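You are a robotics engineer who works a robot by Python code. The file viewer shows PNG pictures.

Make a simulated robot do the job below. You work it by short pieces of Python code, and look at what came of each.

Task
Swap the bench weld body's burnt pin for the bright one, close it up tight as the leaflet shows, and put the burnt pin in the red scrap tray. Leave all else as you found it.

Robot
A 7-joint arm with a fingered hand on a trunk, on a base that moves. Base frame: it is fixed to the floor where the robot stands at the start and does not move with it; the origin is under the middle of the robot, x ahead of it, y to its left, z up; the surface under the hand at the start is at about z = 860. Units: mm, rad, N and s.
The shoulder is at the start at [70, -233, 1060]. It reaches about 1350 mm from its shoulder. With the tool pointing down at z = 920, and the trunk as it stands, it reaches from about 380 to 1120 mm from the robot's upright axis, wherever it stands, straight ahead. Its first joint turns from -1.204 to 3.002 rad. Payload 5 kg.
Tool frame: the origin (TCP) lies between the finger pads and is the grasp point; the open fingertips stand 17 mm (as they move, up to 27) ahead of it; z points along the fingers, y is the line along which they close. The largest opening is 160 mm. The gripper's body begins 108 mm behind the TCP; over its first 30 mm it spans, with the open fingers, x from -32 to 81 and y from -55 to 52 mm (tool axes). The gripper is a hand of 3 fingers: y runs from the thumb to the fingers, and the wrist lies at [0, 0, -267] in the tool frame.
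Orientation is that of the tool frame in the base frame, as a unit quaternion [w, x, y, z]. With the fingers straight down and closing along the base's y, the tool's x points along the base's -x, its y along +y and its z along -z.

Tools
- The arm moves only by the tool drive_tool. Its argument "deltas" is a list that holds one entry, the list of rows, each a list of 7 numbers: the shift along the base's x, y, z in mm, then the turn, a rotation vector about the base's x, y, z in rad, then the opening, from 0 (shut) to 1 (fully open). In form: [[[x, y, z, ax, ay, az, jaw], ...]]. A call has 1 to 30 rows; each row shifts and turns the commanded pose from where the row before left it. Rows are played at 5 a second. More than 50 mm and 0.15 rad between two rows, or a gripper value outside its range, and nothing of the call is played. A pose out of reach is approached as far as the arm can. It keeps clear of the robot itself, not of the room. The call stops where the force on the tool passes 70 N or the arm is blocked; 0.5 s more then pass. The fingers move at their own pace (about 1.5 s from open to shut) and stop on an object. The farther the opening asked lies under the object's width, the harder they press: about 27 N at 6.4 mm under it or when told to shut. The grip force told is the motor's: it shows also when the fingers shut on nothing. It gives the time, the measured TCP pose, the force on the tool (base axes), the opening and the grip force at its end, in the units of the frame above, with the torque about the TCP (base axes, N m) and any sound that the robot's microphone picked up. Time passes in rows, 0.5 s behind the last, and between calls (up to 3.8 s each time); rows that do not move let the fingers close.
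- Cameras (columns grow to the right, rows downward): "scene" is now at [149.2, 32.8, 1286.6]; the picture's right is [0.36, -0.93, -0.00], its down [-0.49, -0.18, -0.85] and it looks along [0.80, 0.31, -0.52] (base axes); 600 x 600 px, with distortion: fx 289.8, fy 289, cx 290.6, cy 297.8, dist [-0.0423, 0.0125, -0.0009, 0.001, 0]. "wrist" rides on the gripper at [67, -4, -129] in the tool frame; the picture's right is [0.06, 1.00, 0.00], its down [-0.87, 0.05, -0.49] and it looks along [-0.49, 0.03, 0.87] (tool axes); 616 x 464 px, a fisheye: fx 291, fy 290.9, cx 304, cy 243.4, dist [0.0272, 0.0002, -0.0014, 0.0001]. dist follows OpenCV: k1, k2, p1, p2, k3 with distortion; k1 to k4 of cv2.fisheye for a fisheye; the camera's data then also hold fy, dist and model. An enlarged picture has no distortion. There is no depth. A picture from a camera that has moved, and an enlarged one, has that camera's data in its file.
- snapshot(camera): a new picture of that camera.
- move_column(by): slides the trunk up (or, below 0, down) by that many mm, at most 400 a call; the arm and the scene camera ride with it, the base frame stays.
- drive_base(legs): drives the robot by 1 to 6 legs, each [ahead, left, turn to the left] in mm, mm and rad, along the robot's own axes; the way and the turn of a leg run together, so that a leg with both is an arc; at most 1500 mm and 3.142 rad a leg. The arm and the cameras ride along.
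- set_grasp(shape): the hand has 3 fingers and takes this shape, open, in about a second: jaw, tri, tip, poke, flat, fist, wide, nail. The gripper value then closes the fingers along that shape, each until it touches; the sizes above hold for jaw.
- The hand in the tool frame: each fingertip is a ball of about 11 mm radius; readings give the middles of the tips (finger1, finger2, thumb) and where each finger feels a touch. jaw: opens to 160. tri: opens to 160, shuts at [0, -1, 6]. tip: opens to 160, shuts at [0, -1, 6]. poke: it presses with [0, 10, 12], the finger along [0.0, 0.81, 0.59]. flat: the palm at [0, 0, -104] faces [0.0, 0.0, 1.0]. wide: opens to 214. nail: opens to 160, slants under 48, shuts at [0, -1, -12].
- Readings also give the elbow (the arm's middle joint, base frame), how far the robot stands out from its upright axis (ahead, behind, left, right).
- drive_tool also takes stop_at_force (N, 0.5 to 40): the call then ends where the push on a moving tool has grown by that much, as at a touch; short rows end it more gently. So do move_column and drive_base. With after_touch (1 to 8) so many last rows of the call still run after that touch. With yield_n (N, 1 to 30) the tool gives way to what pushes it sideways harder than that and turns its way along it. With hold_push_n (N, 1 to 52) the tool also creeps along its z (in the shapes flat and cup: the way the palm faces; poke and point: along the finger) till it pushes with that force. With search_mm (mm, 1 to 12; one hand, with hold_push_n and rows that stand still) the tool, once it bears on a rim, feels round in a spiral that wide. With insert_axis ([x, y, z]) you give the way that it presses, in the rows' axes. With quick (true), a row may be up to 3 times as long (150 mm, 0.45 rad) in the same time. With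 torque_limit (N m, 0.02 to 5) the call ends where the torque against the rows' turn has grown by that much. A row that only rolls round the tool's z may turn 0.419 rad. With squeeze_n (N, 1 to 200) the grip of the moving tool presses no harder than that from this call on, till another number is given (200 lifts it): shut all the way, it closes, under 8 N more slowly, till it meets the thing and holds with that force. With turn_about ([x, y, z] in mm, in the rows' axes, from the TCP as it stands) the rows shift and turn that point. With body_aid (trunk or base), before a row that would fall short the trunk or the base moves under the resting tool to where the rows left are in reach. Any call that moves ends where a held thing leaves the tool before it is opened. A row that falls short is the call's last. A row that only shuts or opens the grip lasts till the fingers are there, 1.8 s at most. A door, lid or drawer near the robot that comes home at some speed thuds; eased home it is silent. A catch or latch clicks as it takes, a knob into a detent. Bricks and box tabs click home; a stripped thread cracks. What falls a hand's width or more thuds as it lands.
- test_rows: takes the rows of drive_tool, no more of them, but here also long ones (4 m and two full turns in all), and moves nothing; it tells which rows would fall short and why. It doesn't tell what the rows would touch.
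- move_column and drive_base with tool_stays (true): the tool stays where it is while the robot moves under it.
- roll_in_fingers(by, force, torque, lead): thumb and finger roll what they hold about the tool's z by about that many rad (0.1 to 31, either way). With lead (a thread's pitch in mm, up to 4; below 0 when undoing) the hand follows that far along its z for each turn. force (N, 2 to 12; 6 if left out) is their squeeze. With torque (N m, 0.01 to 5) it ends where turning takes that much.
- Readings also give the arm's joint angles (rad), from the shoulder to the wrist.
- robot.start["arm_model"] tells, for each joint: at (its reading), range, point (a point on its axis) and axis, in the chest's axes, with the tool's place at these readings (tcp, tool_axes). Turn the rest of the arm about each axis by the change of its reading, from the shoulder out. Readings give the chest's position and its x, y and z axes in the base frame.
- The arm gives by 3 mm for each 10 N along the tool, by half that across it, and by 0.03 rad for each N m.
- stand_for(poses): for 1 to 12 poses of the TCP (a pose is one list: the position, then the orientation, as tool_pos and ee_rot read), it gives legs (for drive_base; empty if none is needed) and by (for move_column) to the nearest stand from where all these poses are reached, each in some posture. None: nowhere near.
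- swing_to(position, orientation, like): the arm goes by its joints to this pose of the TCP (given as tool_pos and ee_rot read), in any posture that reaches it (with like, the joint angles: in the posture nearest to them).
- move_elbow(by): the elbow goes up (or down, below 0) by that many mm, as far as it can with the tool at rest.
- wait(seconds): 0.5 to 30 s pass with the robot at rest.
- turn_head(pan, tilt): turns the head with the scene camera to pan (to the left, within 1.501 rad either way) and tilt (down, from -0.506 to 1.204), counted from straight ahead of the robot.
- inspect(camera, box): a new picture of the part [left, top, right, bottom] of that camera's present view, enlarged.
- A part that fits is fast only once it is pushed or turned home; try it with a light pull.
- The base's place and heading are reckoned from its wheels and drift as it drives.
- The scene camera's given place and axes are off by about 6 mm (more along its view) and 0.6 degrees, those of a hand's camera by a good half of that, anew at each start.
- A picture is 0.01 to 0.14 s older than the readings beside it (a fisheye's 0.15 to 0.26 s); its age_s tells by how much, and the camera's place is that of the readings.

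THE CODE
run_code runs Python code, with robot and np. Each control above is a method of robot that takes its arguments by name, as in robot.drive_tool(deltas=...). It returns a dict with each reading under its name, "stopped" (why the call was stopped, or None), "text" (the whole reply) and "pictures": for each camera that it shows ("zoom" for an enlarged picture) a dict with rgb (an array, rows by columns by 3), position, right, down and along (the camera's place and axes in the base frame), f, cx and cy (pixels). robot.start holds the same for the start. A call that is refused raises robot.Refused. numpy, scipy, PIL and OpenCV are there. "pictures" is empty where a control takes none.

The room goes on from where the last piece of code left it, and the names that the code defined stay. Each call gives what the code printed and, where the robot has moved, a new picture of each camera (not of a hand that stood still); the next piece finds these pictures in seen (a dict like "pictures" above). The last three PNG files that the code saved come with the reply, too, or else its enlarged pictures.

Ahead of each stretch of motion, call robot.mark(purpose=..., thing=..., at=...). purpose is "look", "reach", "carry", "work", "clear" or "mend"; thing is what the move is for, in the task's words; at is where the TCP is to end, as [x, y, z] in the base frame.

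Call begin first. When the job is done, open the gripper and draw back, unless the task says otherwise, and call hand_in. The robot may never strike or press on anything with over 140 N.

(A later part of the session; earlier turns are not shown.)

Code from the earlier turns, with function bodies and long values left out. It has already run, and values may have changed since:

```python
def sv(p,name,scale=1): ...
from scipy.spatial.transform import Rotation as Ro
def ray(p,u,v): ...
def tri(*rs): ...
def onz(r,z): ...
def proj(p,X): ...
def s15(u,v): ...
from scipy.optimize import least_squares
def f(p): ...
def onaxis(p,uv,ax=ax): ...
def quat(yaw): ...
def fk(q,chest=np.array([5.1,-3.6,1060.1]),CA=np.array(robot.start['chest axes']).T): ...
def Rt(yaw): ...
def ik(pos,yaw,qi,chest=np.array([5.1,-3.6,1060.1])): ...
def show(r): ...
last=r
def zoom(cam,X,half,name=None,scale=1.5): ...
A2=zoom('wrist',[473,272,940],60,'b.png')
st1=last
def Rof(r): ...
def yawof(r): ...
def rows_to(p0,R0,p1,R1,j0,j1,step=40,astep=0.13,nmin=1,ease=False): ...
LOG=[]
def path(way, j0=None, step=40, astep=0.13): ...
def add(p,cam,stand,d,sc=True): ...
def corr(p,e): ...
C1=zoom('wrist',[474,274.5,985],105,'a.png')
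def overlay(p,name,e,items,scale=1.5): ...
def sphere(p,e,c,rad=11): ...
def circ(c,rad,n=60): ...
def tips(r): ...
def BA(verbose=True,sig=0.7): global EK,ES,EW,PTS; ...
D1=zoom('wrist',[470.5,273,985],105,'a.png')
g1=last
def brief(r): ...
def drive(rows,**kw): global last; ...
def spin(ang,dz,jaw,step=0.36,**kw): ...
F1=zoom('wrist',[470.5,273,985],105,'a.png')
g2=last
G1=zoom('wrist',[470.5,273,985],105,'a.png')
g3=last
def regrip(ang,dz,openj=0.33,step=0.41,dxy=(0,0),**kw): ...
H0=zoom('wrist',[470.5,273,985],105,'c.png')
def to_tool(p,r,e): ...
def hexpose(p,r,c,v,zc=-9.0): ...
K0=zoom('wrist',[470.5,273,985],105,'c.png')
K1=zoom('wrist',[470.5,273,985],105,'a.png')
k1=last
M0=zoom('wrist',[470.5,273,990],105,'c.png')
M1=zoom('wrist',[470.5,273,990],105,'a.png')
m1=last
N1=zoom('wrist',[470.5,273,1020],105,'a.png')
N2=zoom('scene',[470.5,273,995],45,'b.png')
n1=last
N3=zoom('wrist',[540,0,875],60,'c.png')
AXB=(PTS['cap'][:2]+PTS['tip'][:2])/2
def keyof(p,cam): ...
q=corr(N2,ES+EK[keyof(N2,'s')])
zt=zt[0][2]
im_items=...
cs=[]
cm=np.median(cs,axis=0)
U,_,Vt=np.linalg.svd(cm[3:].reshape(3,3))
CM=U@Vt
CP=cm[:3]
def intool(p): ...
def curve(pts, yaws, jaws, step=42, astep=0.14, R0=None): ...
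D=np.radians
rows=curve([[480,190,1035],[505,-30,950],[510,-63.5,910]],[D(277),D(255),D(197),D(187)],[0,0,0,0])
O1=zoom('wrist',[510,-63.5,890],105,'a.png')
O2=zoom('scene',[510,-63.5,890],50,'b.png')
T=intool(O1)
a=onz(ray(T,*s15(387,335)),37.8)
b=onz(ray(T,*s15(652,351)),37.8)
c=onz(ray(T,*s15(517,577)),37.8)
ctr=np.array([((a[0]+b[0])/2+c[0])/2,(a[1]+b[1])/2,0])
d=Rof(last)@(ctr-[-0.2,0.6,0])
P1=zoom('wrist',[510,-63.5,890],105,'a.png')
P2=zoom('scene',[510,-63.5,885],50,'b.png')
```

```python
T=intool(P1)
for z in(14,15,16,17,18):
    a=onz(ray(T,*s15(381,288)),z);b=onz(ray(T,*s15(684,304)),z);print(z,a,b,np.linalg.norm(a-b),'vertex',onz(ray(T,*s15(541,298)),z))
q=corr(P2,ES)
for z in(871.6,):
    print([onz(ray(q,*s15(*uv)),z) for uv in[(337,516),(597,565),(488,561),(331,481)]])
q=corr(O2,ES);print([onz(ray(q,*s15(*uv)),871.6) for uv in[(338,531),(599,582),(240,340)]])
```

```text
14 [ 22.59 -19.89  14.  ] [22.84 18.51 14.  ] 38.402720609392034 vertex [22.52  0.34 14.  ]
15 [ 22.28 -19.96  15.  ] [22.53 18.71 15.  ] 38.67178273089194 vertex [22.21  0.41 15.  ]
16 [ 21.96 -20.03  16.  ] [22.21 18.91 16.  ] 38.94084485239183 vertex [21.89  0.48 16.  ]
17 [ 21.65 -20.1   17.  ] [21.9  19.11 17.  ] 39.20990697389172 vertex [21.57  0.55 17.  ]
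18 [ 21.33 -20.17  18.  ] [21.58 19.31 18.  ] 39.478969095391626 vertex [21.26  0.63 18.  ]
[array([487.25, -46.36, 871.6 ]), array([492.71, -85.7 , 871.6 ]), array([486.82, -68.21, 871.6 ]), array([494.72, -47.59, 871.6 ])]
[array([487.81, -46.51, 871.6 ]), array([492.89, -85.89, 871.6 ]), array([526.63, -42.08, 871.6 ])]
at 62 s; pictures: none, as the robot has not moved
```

```python
capplace=last
robot.mark(purpose='clear',thing='cap of the bench weld body',at=[508,-64,925])
r=drive([[0,0,0,0,0,0,0.32],[0,0,12,0,0,0,0.32],[0,0,25,0,0,0,0.32]])
Q1=zoom('wrist',[508,-64,890],80,'c.png');q1=last
robot.mark(purpose='reach',thing='pale sleeve on the burnt pin',at=[469,273,1045])
r=drive(curve([[500,10,1000],[478,190,1045],[469.3,272.8,1045]],[D(187)]*4,[0.32,0.4,0.7,1.0]))
r=robot.set_grasp(shape='tip');last=r;brief(r)
```

```text
clock: 64.4 | tool_pos: [505.7, -66.6, 925.0] | wrist_force: [0.4, 0.4, 0.7] | wrist_torque: [0.03, 0.02, 0.02] | opening: 52.2 | grasp_force: 0.1 | fingertips: [[14.8, 36.3, 4.9], [-14.4, 35.6, 6.1], [-0.2, -36.7, 5.2]] | joints allow a turn about the tool's z of: [4.887, -1.047] | yaw -172.9 j7 -1.871
clock: 66.7 | tool_pos: [469.2, 277.4, 1042.6] | wrist_force: [-0.5, 0.7, 0.1] | wrist_torque: [0.03, 0.0, 0.03] | opening: 146.9 | grasp_force: 0.0 | fingertips: [[15.1, 88.5, 7.5], [-15.2, 88.4, 5.7], [-0.1, -88.9, 4.5]] | joints allow a turn about the tool's z of: [4.363, -1.745] | yaw -172.9 j7 -1.342
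clock: 67.6 | tool_pos: [468.7, 277.1, 1042.7] | wrist_force: [0.2, 0.2, 0.4] | wrist_torque: [0.01, -0.03, 0.02] | opening: 159.8 | grasp_force: 0.0 | fingertips: [[14.8, 91.4, 6.8], [-15.4, 91.1, 6.2], [-0.3, -92.1, 5.2]] | yaw -172.8 j7 -1.34
at 68 s; pictures: scene, wrist, c.png
```

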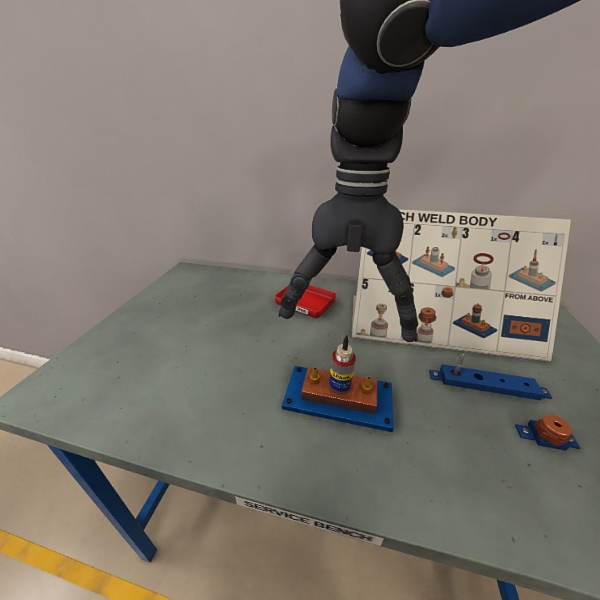

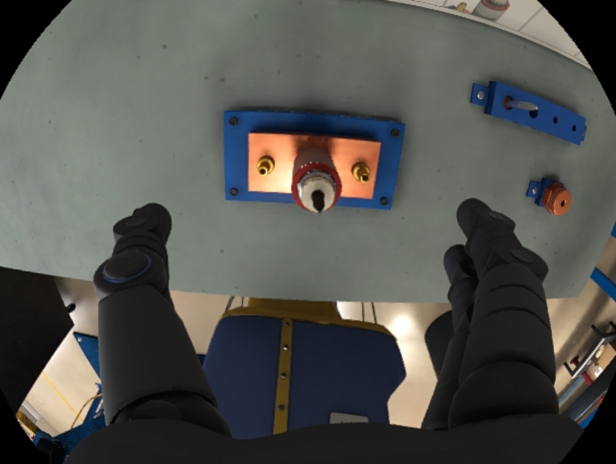

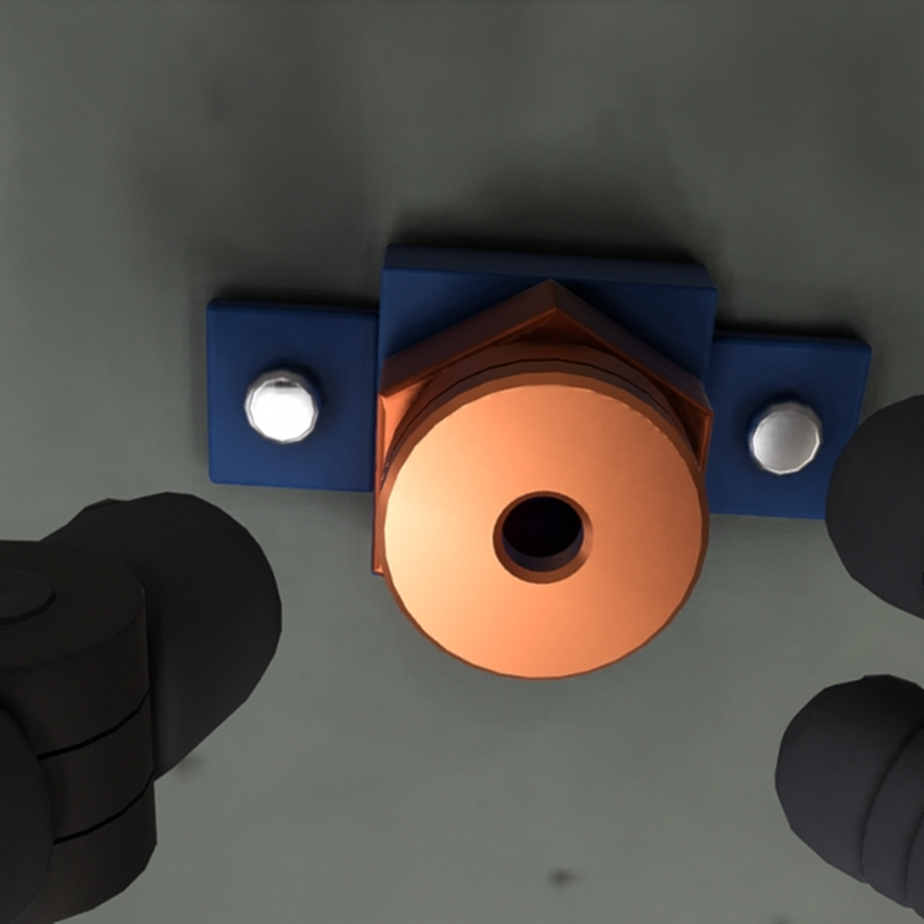

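```python
R1=zoom('wrist',[469.3,272.8,975],50,'a.png');r1=last
R2=zoom('scene',[469.3,272.8,985],35,'b.png')
```

```text
at 68 s; pictures: a.png, b.png
```

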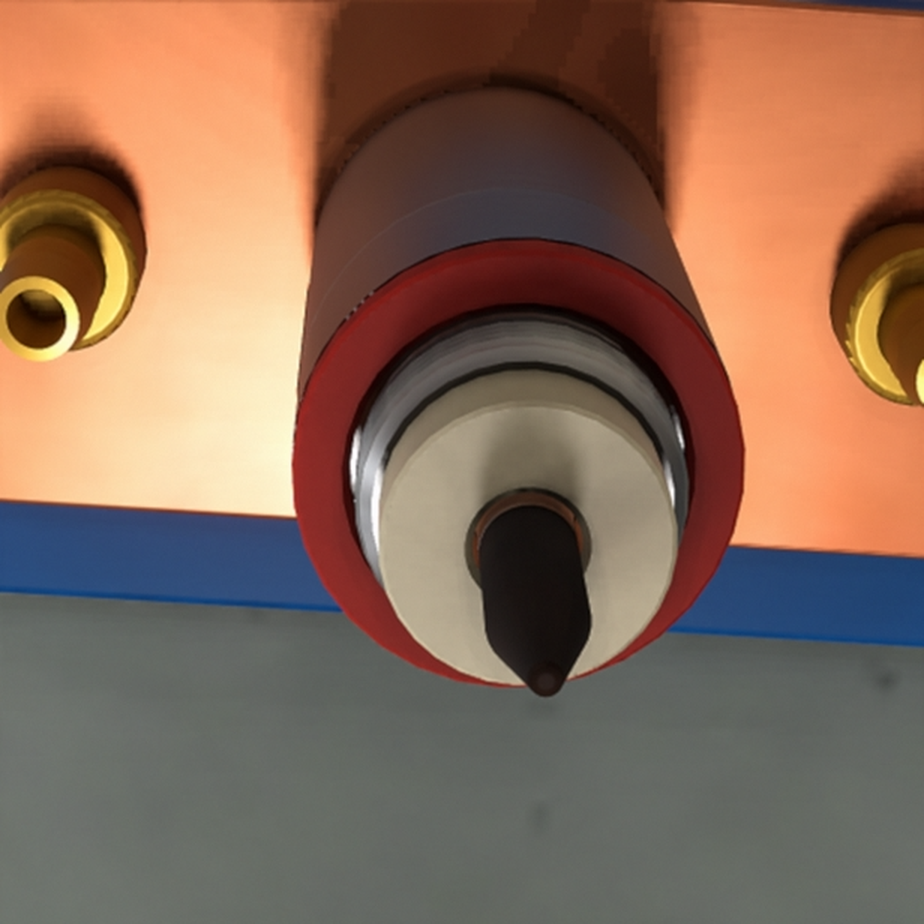

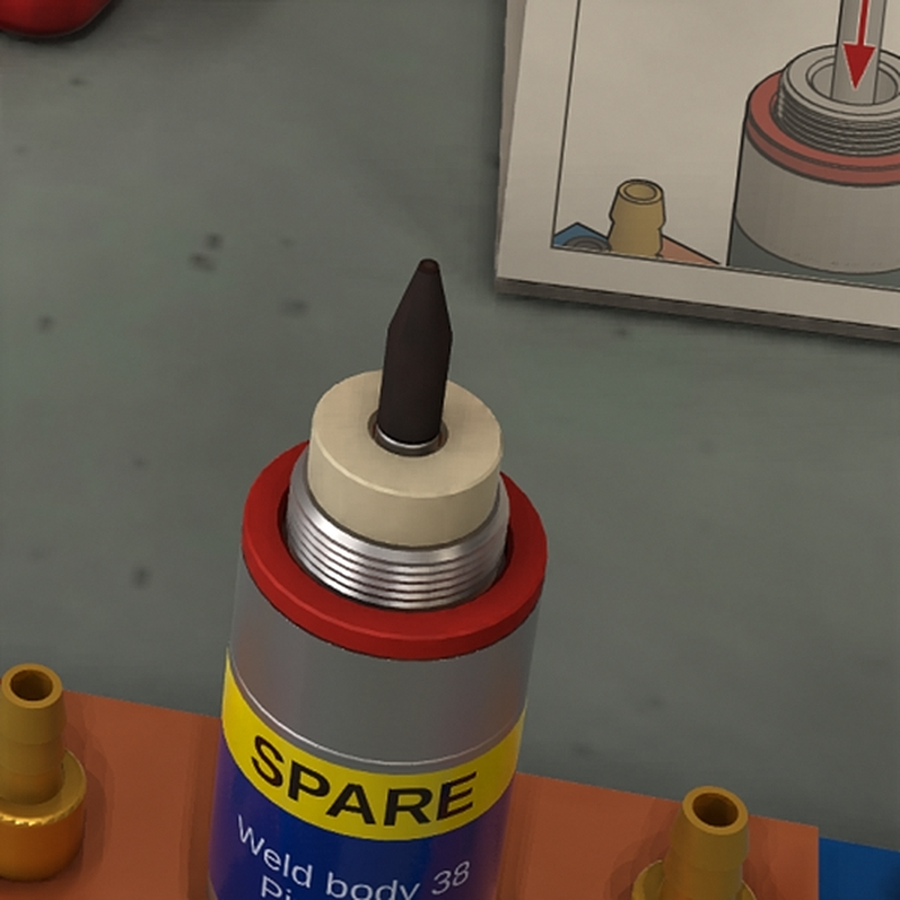

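```python
def camat(p,t,R):
    T=intool(p);o=dict(T);o['position']=np.array(t)+R@T['position']
    for k in('right','down','along'):o[k]=R@T[k]
    return o
def locate(obs,r=None,sigp=1.2):
    # obs: (picture, world point, pixel in the 1.5x picture) -> TCP position
    r=r or last;R0=Rof(r);t0=np.array(r['tool_pos'])
    def f(x):
        R=Ro.from_rotvec(x[3:]).as_matrix()@R0;res=[]
        for p,X,uv in obs: res+=list(proj(camat(p,x[:3],R),X)-s15(*uv))
        return np.r_[res,(x[:3]-t0)/sigp,x[3:]/0.002]
    s=least_squares(f,np.r_[t0,0,0,0],x_scale=[1,1,1,.005,.005,.005]);print('tcp',s.x[:3],'vs read',t0,'rot',s.x[3:]*1000,'res',s.fun[:-6]);return s.x[:3]
SL=np.r_[AXB,980.2]
t=locate([(R1,SL,(529,543)),(R1,PTS['tip'],(545,680)),(R1,PTS['nL'],(37,316))])
robot.mark(purpose='reach',thing='pale sleeve on the burnt pin',at=[469.3,272.8,1000])
d=np.r_[AXB,1002]-t
r=drive([[d[0]*w,d[1]*w,d[2]*z,0,0,0,j] for w,z,j in zip([.4,.4,.2,0,0,0],[.1,.2,.2,.2,.2,.1],[.8,.6,.45,.33,.25,.25])])
S1=zoom('wrist',[469.3,272.8,985],90,'a.png');s1=last
S2=zoom('scene',[469.3,272.8,990],45,'b.png')
```

```text
tcp [ 469.7   276.95 1042.35] vs read [ 468.7  277.1 1042.7] rot [0.92 0.92 0.35] res [-0.32  0.3   0.52 -0.53 -0.3   0.27]
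clock: 69.3 | tool_pos: [469.1, 271.7, 1005.7] | wrist_force: [-0.3, 0.9, -0.4] | wrist_torque: [-0.01, -0.02, -0.02] | opening: 64.5 | grasp_force: 0.2 | fingertips: [[14.2, 35.7, 5.2], [-14.2, 36.2, 6.3], [-0.2, -50.6, 5.6]] | joints allow a turn about the tool's z of: [4.363, -1.745] | yaw -172.8 j7 -1.309
at 70 s; pictures: scene, wrist, a.png, b.png
```

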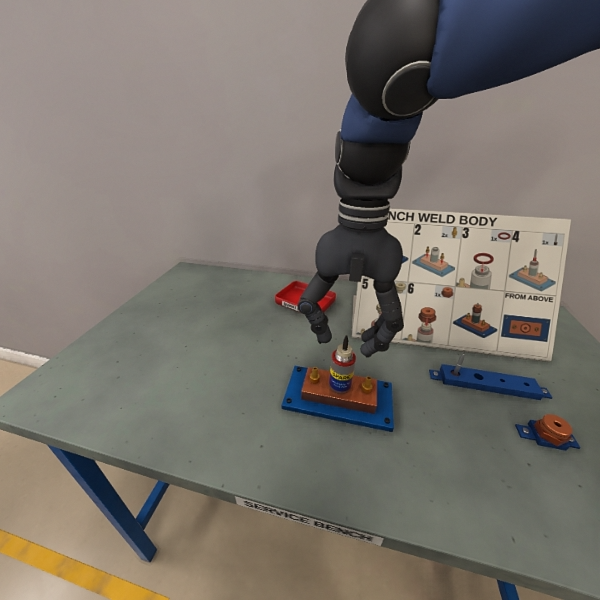

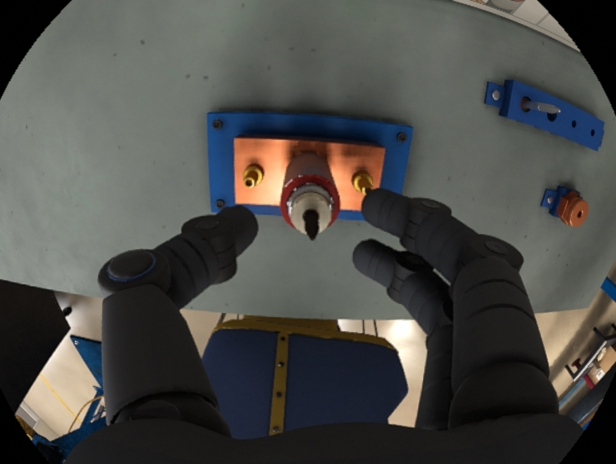

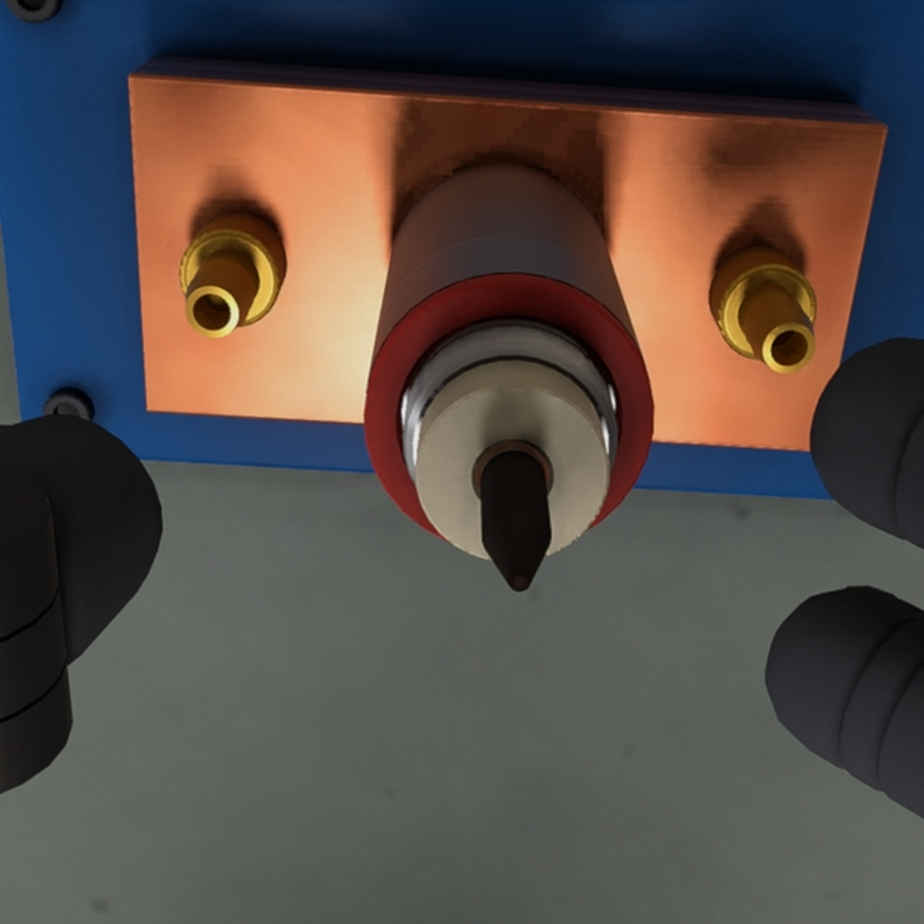

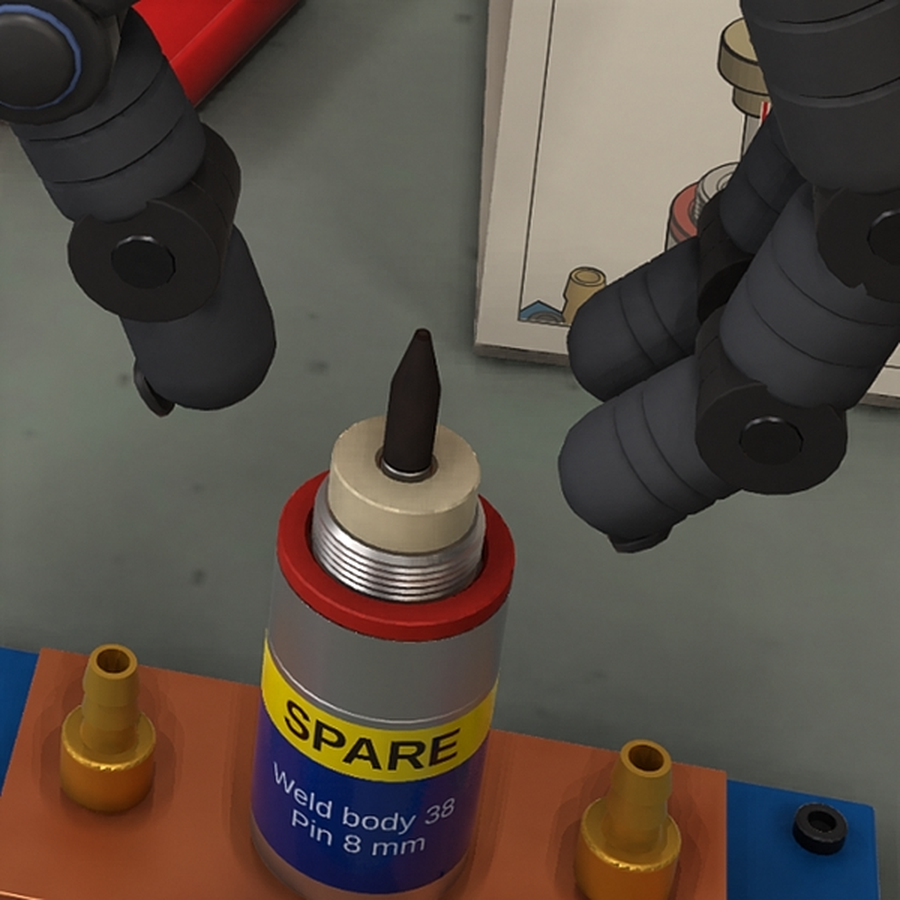

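```python
r=robot.snapshot(camera='wrist');print(r['text'])
S1=zoom('wrist',[469.3,272.8,985],90,'a.png')
S2=zoom('scene',[469.3,272.8,990],45,'b.png')
```

```text
taken
at 70 s; pictures: a.png, b.png
```

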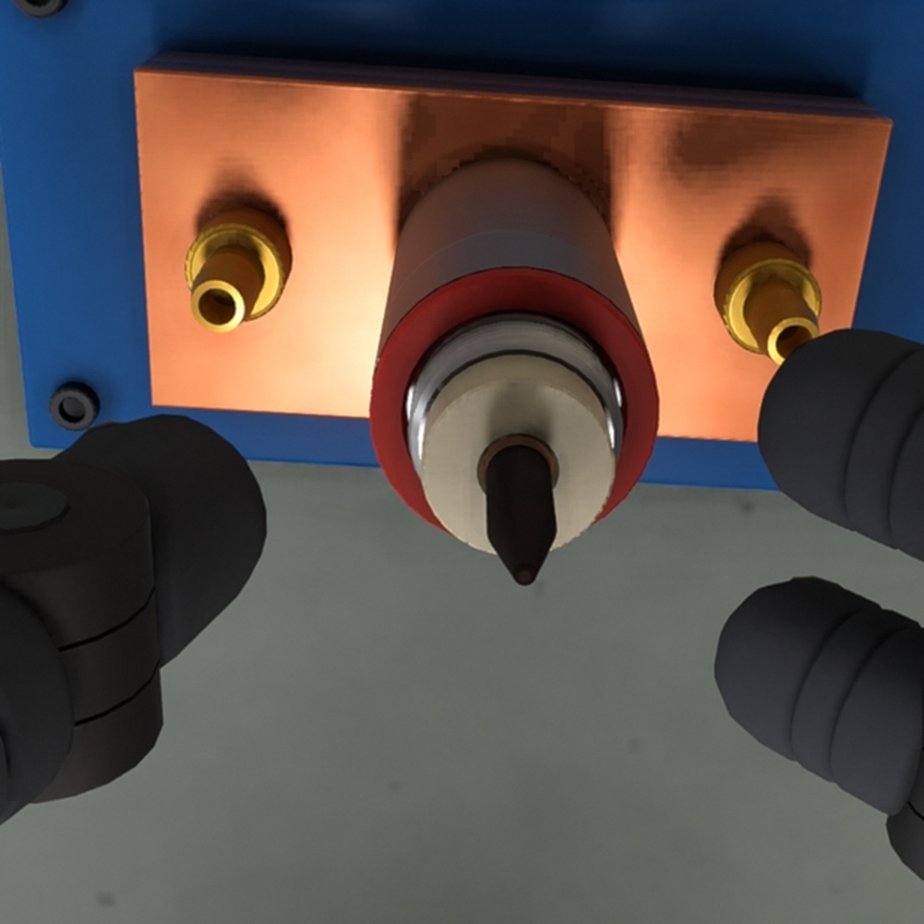

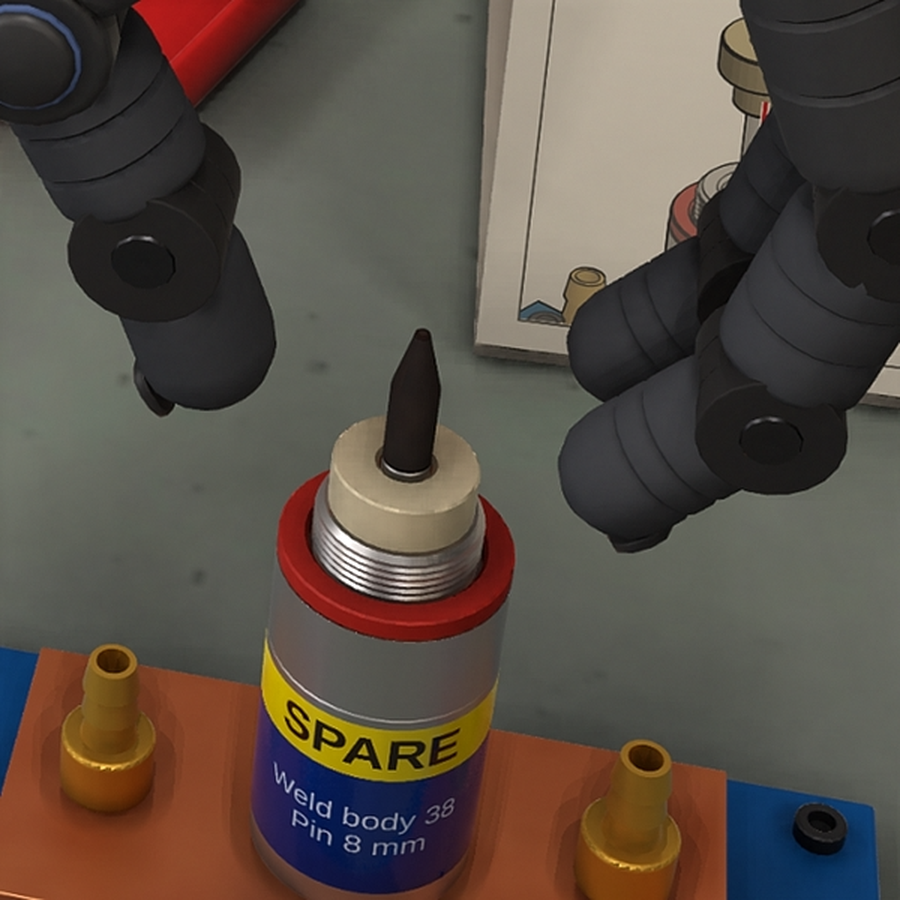

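```python
t=locate([(S1,SL,(518,467)),(S1,PTS['tip'],(526,575)),(S1,PTS['nL'],(217,305)),(S1,PTS['cBL'],(136,70)),(S1,PTS['cBR'],(892,120)),(S1,PTS['cFL'],(152,404))],sigp=3)
robot.mark(purpose='reach',thing='pale sleeve on the burnt pin',at=[469.3,272.8,983])
d=np.r_[AXB,983.3]-t;print(d)
r=drive([[d[0]*w,d[1]*w,d[2]*z,0,0,0,0.22] for w,z in zip([.5,.5,0,0,0],[.3,.3,.25,.15,0])])
U1=zoom('wrist',[469.3,272.8,980],90,'a.png');u1=last
U2=zoom('scene',[469.3,272.8,985],40,'b.png')
```

```text
tcp [ 470.15  271.38 1006.56] vs read [ 469.1  271.7 1005.7] rot [-3.6   0.12  1.3 ] res [-0.49  0.89 -1.04 -1.12  0.49  1.09 -0.   -1.66  0.72 -0.38  1.22  1.61]
[ -0.91   1.43 -23.26]
clock: 70.8 | tool_pos: [469.3, 272.0, 982.5] | wrist_force: [-0.4, 0.5, -0.4] | wrist_torque: [0.03, 0.02, 0.05] | opening: 36.1 | grasp_force: 0.0 | fingertips: [[14.7, 27.6, 5.5], [-14.9, 28.1, 6.1], [0.0, -29.6, 4.9]] | joints allow a turn about the tool's z of: [4.189, -1.745] | yaw -172.9 j7 -1.288
at 71 s; pictures: scene, wrist, a.png, b.png
```

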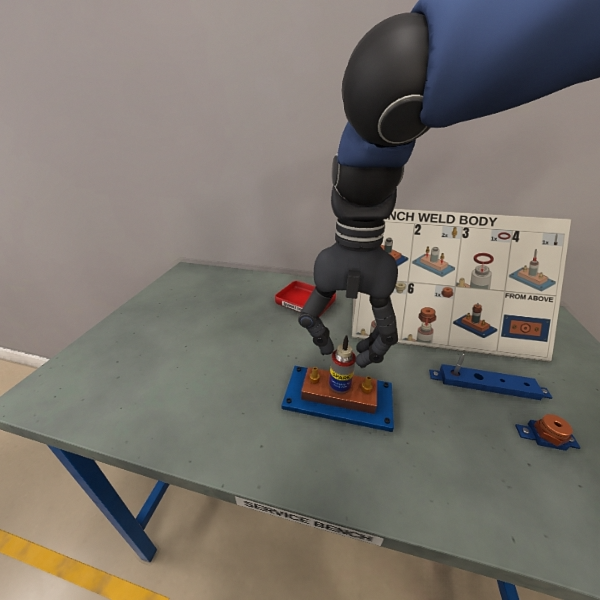

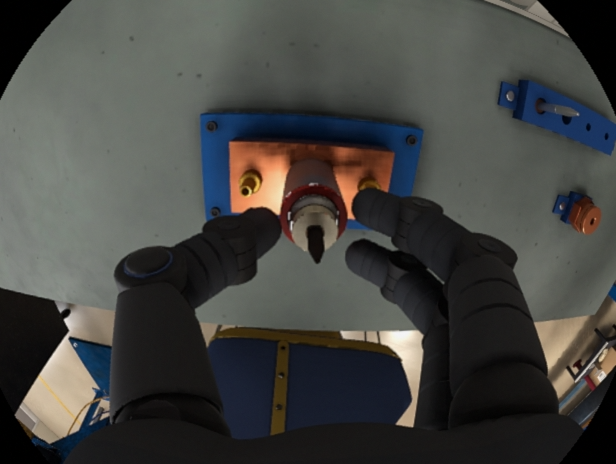

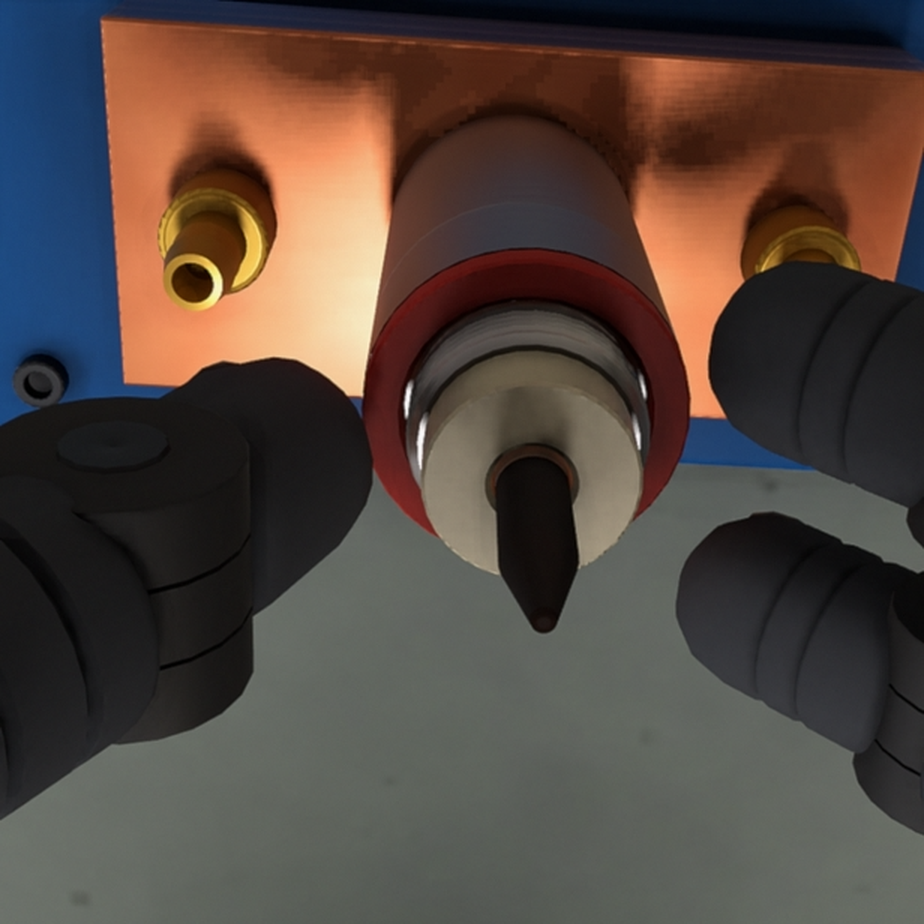

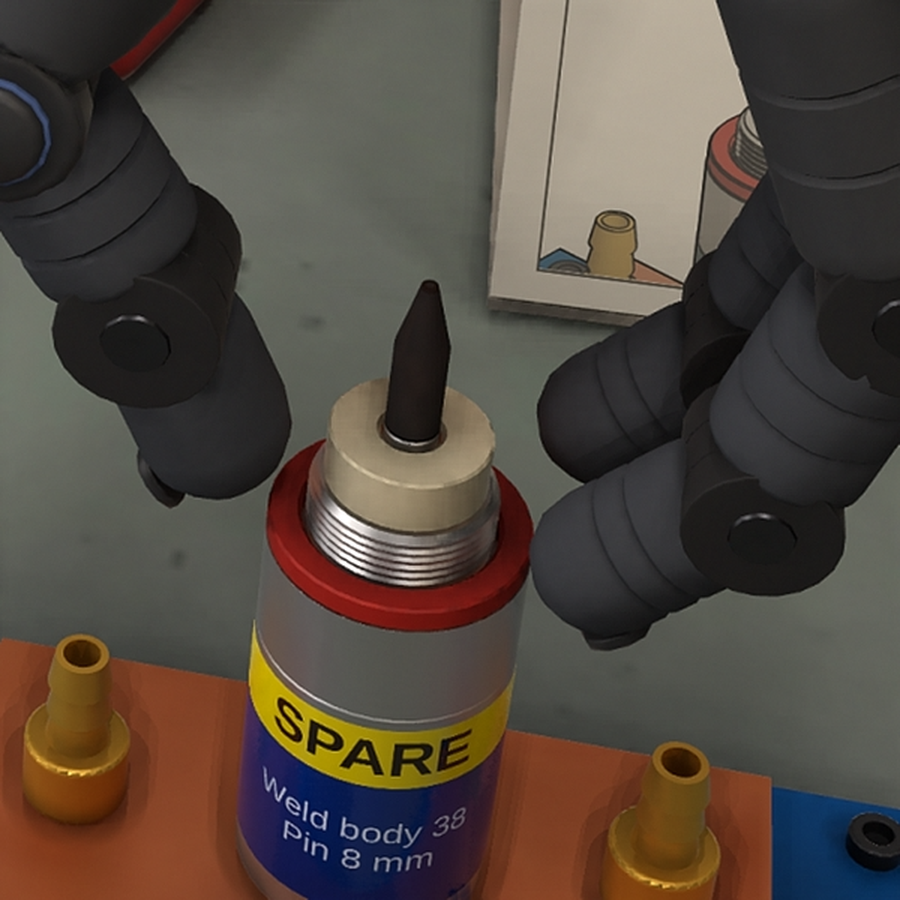

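```python
t=locate([(U1,SL,(533,483)),(U1,PTS['tip'],(543,622)),(U1,PTS['nL'],(193,280)),(U1,PTS['cBL'],(102,19)),(U1,PTS['cFL'],(124,382))],sigp=1.5)
R=Rt(D(187));want=np.array([0,2.0,0]);d=np.r_[AXB,983.3]-R@want-t;print(d)
robot.mark(purpose='reach',thing='pale sleeve on the burnt pin',at=[469.3,274.8,983])
r=drive([[*d,0,0,0,0.19],[0,0,0,0,0,0,0],[0,0,0,0,0,0,0],[0,0,0,0,0,0,0],[0,0,0,0,0,0,0]],squeeze_n=10)
V1=zoom('wrist',[469.3,272.8,980],90,'a.png');v1=last
V2=zoom('scene',[469.3,272.8,985],40,'b.png')
```

```text
tcp [468.88 272.53 983.49] vs read [469.3 272.  982.5] rot [-2.17  0.14  0.62] res [-1.09 -0.26 -0.05 -0.21 -0.16  1.86  0.41 -2.91  1.48  1.96]
[ 0.12  2.27 -0.19]
clock: 73.0 | tool_pos: [469.3, 275.4, 983.4] | wrist_force: [-1.4, 3.0, 0.4] | mean force: [-0.45, 1.66, 0.82] | wrist_torque: [0.04, 0.02, 0.02] | opening: 15.1 | grasp_force: 9.6 | fingertips: [[15.7, 17.1, 6.5], [-15.0, 16.8, 6.4], [-0.1, -18.4, 3.6]] | touch: [[9.0, 11.1, 4.6], [-9.1, 11.1, 5.6], [-0.6, -8.8, 6.6]] | joints allow a turn about the tool's z of: [4.189, -1.745] | yaw -172.8 j7 -1.286
at 73 s; pictures: scene, wrist, a.png, b.png
```

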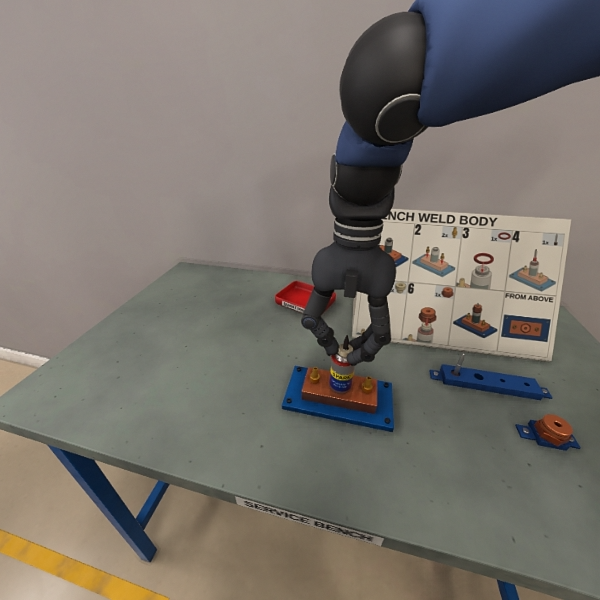

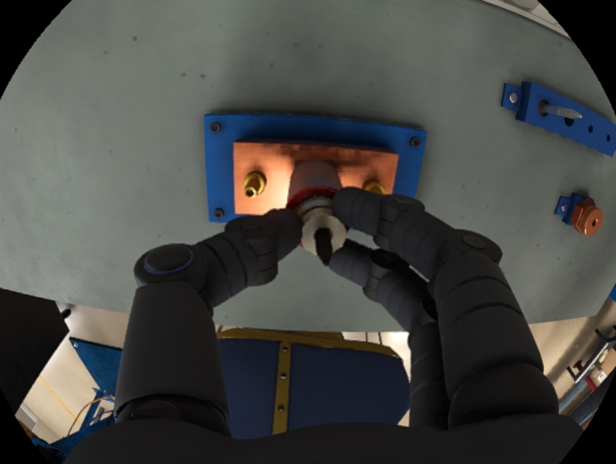

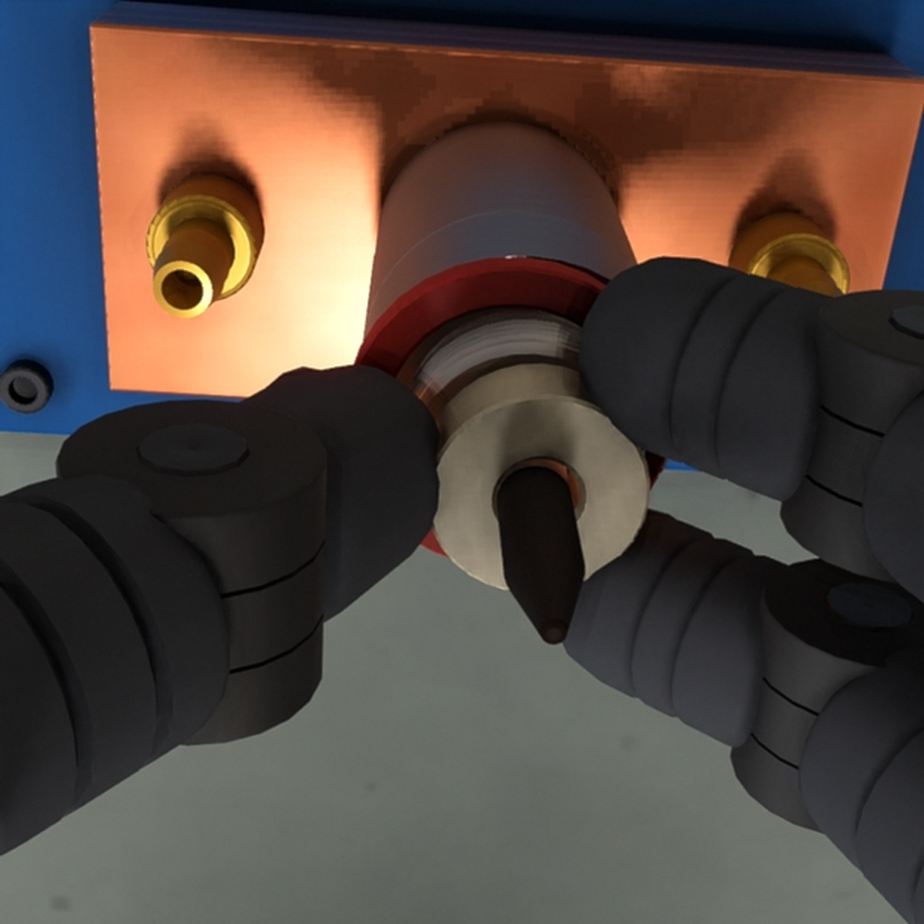

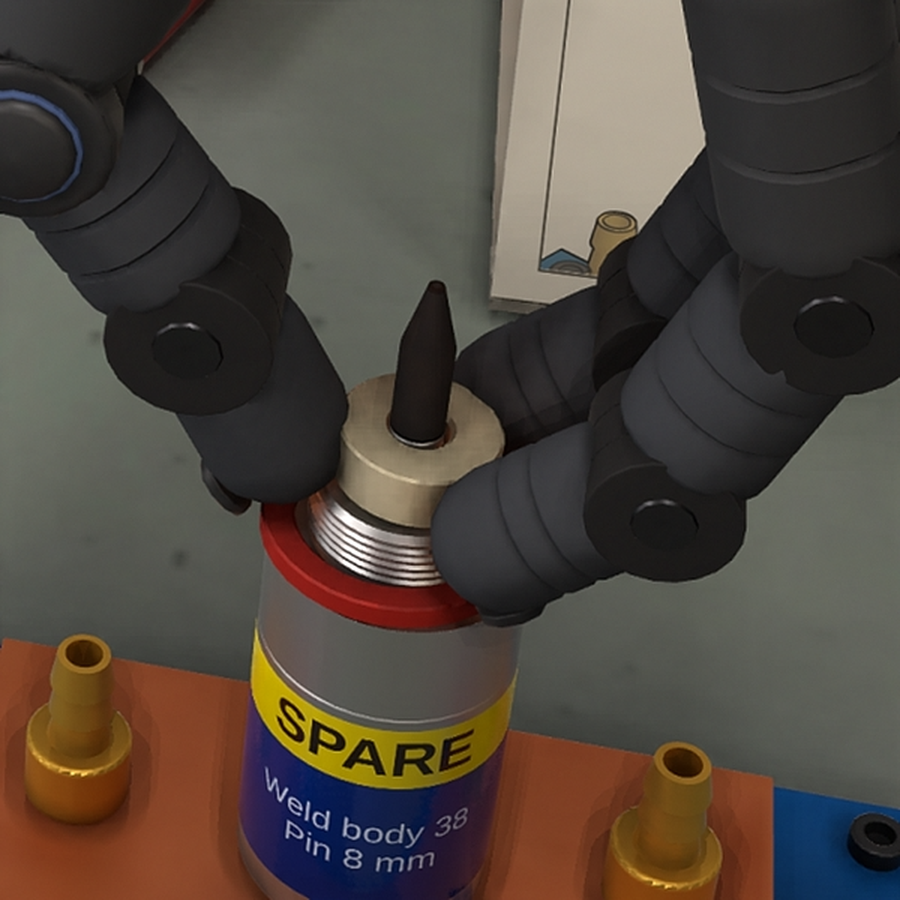

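```python
robot.mark(purpose='carry',thing='pale sleeve',at=[469.2,276,1000])
r=drive([[-0.1,1.1,0.5,0,0,0,0],[0,0,2.5,0,0,0,0],[0,0,4,0,0,0,0],[0,0,4,0,0,0,0],[0,0,4,0,0,0,0]],stop_at_force=6)
W1=zoom('wrist',[469.3,272.8,990],90,'a.png');w1=last
W2=zoom('scene',[469.3,272.8,990],40,'b.png')
```

```text
clock: 74.4 | tool_pos: [469.4, 276.0, 996.2] | wrist_force: [0.5, -1.0, -0.1] | wrist_torque: [0.0, 0.02, -0.01] | opening: 14.8 | grasp_force: 10.2 | fingertips: [[15.7, 17.1, 6.5], [-15.0, 16.8, 6.4], [0.3, -16.3, 4.1]] | touch: [[9.5, 11.5, 4.6], [-8.7, 10.8, 4.7], [0.2, -8.5, 5.2]] | joints allow a turn about the tool's z of: [4.363, -1.745] | yaw -172.8 j7 -1.297
at 74 s; pictures: scene, wrist, a.png, b.png
```

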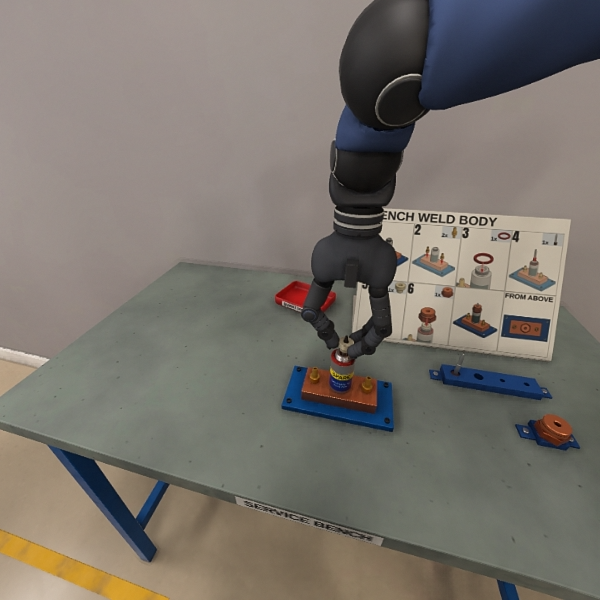

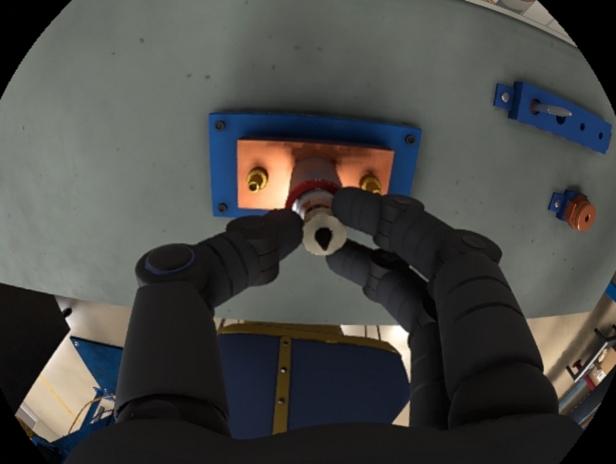

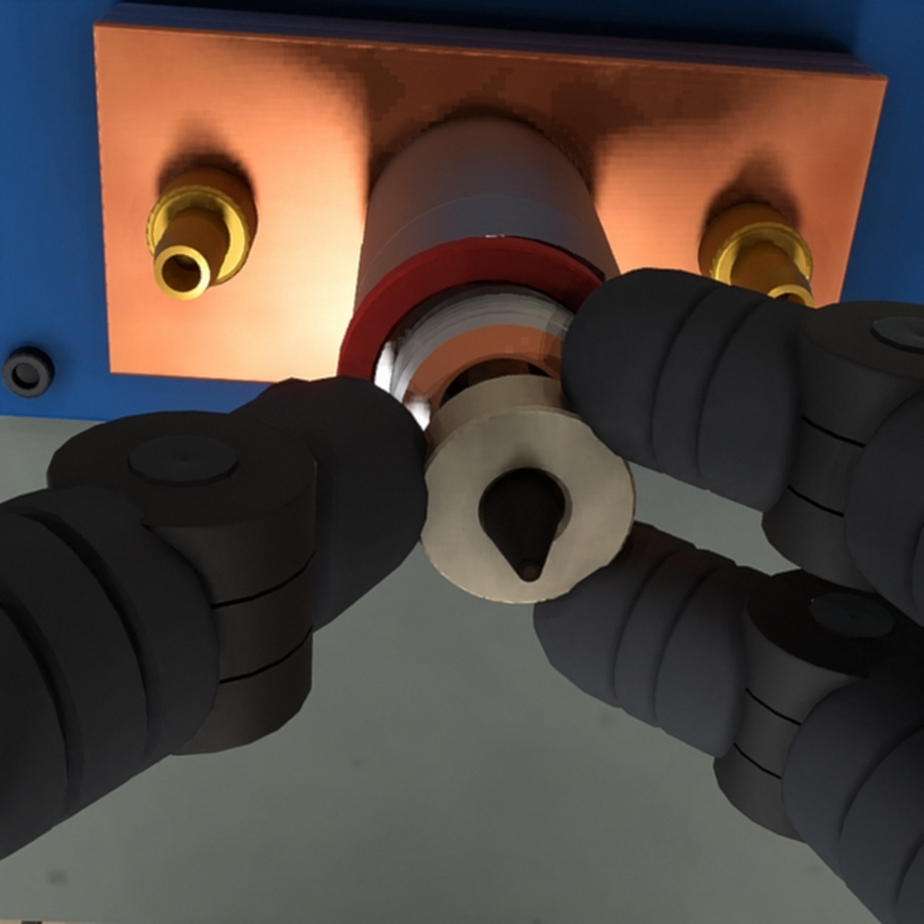

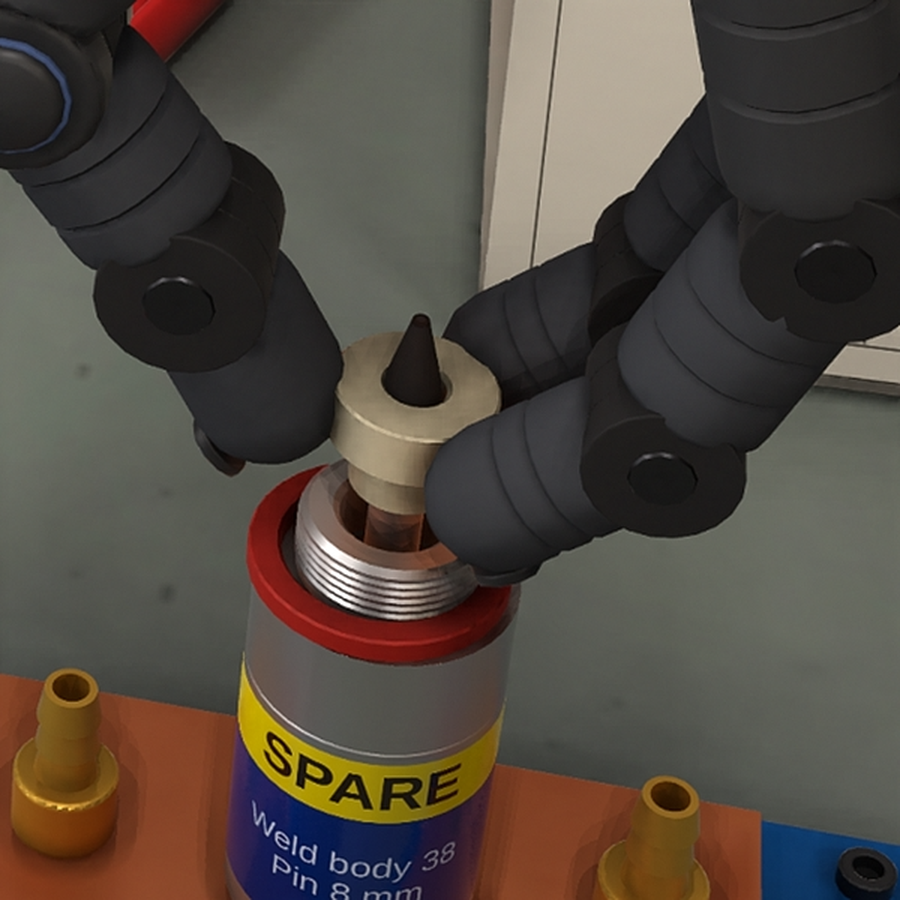

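```python
robot.mark(purpose='carry',thing='pale sleeve',at=[520,110,882])
r=drive([[0,0,10,0,0,0,0],[0,0,15,0,0,0,0],[0,0,17,0,0,0,0]])
X1=zoom('wrist',[469.3,272.8,1020],90,'c.png');x1=last
X2=zoom('scene',[469.3,272.8,1010],45,'b.png')
```

```text
clock: 75.3 | tool_pos: [468.0, 274.8, 1039.0] | wrist_force: [0.4, 1.0, 0.3] | wrist_torque: [-0.01, 0.0, 0.01] | opening: 14.8 | grasp_force: 10.0 | fingertips: [[15.7, 17.1, 6.5], [-15.0, 16.8, 6.4], [0.3, -16.3, 4.1]] | touch: [[9.0, 11.3, 4.8], [-8.5, 11.4, 4.6], [-0.2, -7.7, 5.0]] | joints allow a turn about the tool's z of: [4.363, -1.745] | yaw -172.9 j7 -1.335
at 75 s; pictures: scene, wrist, c.png, b.png
```

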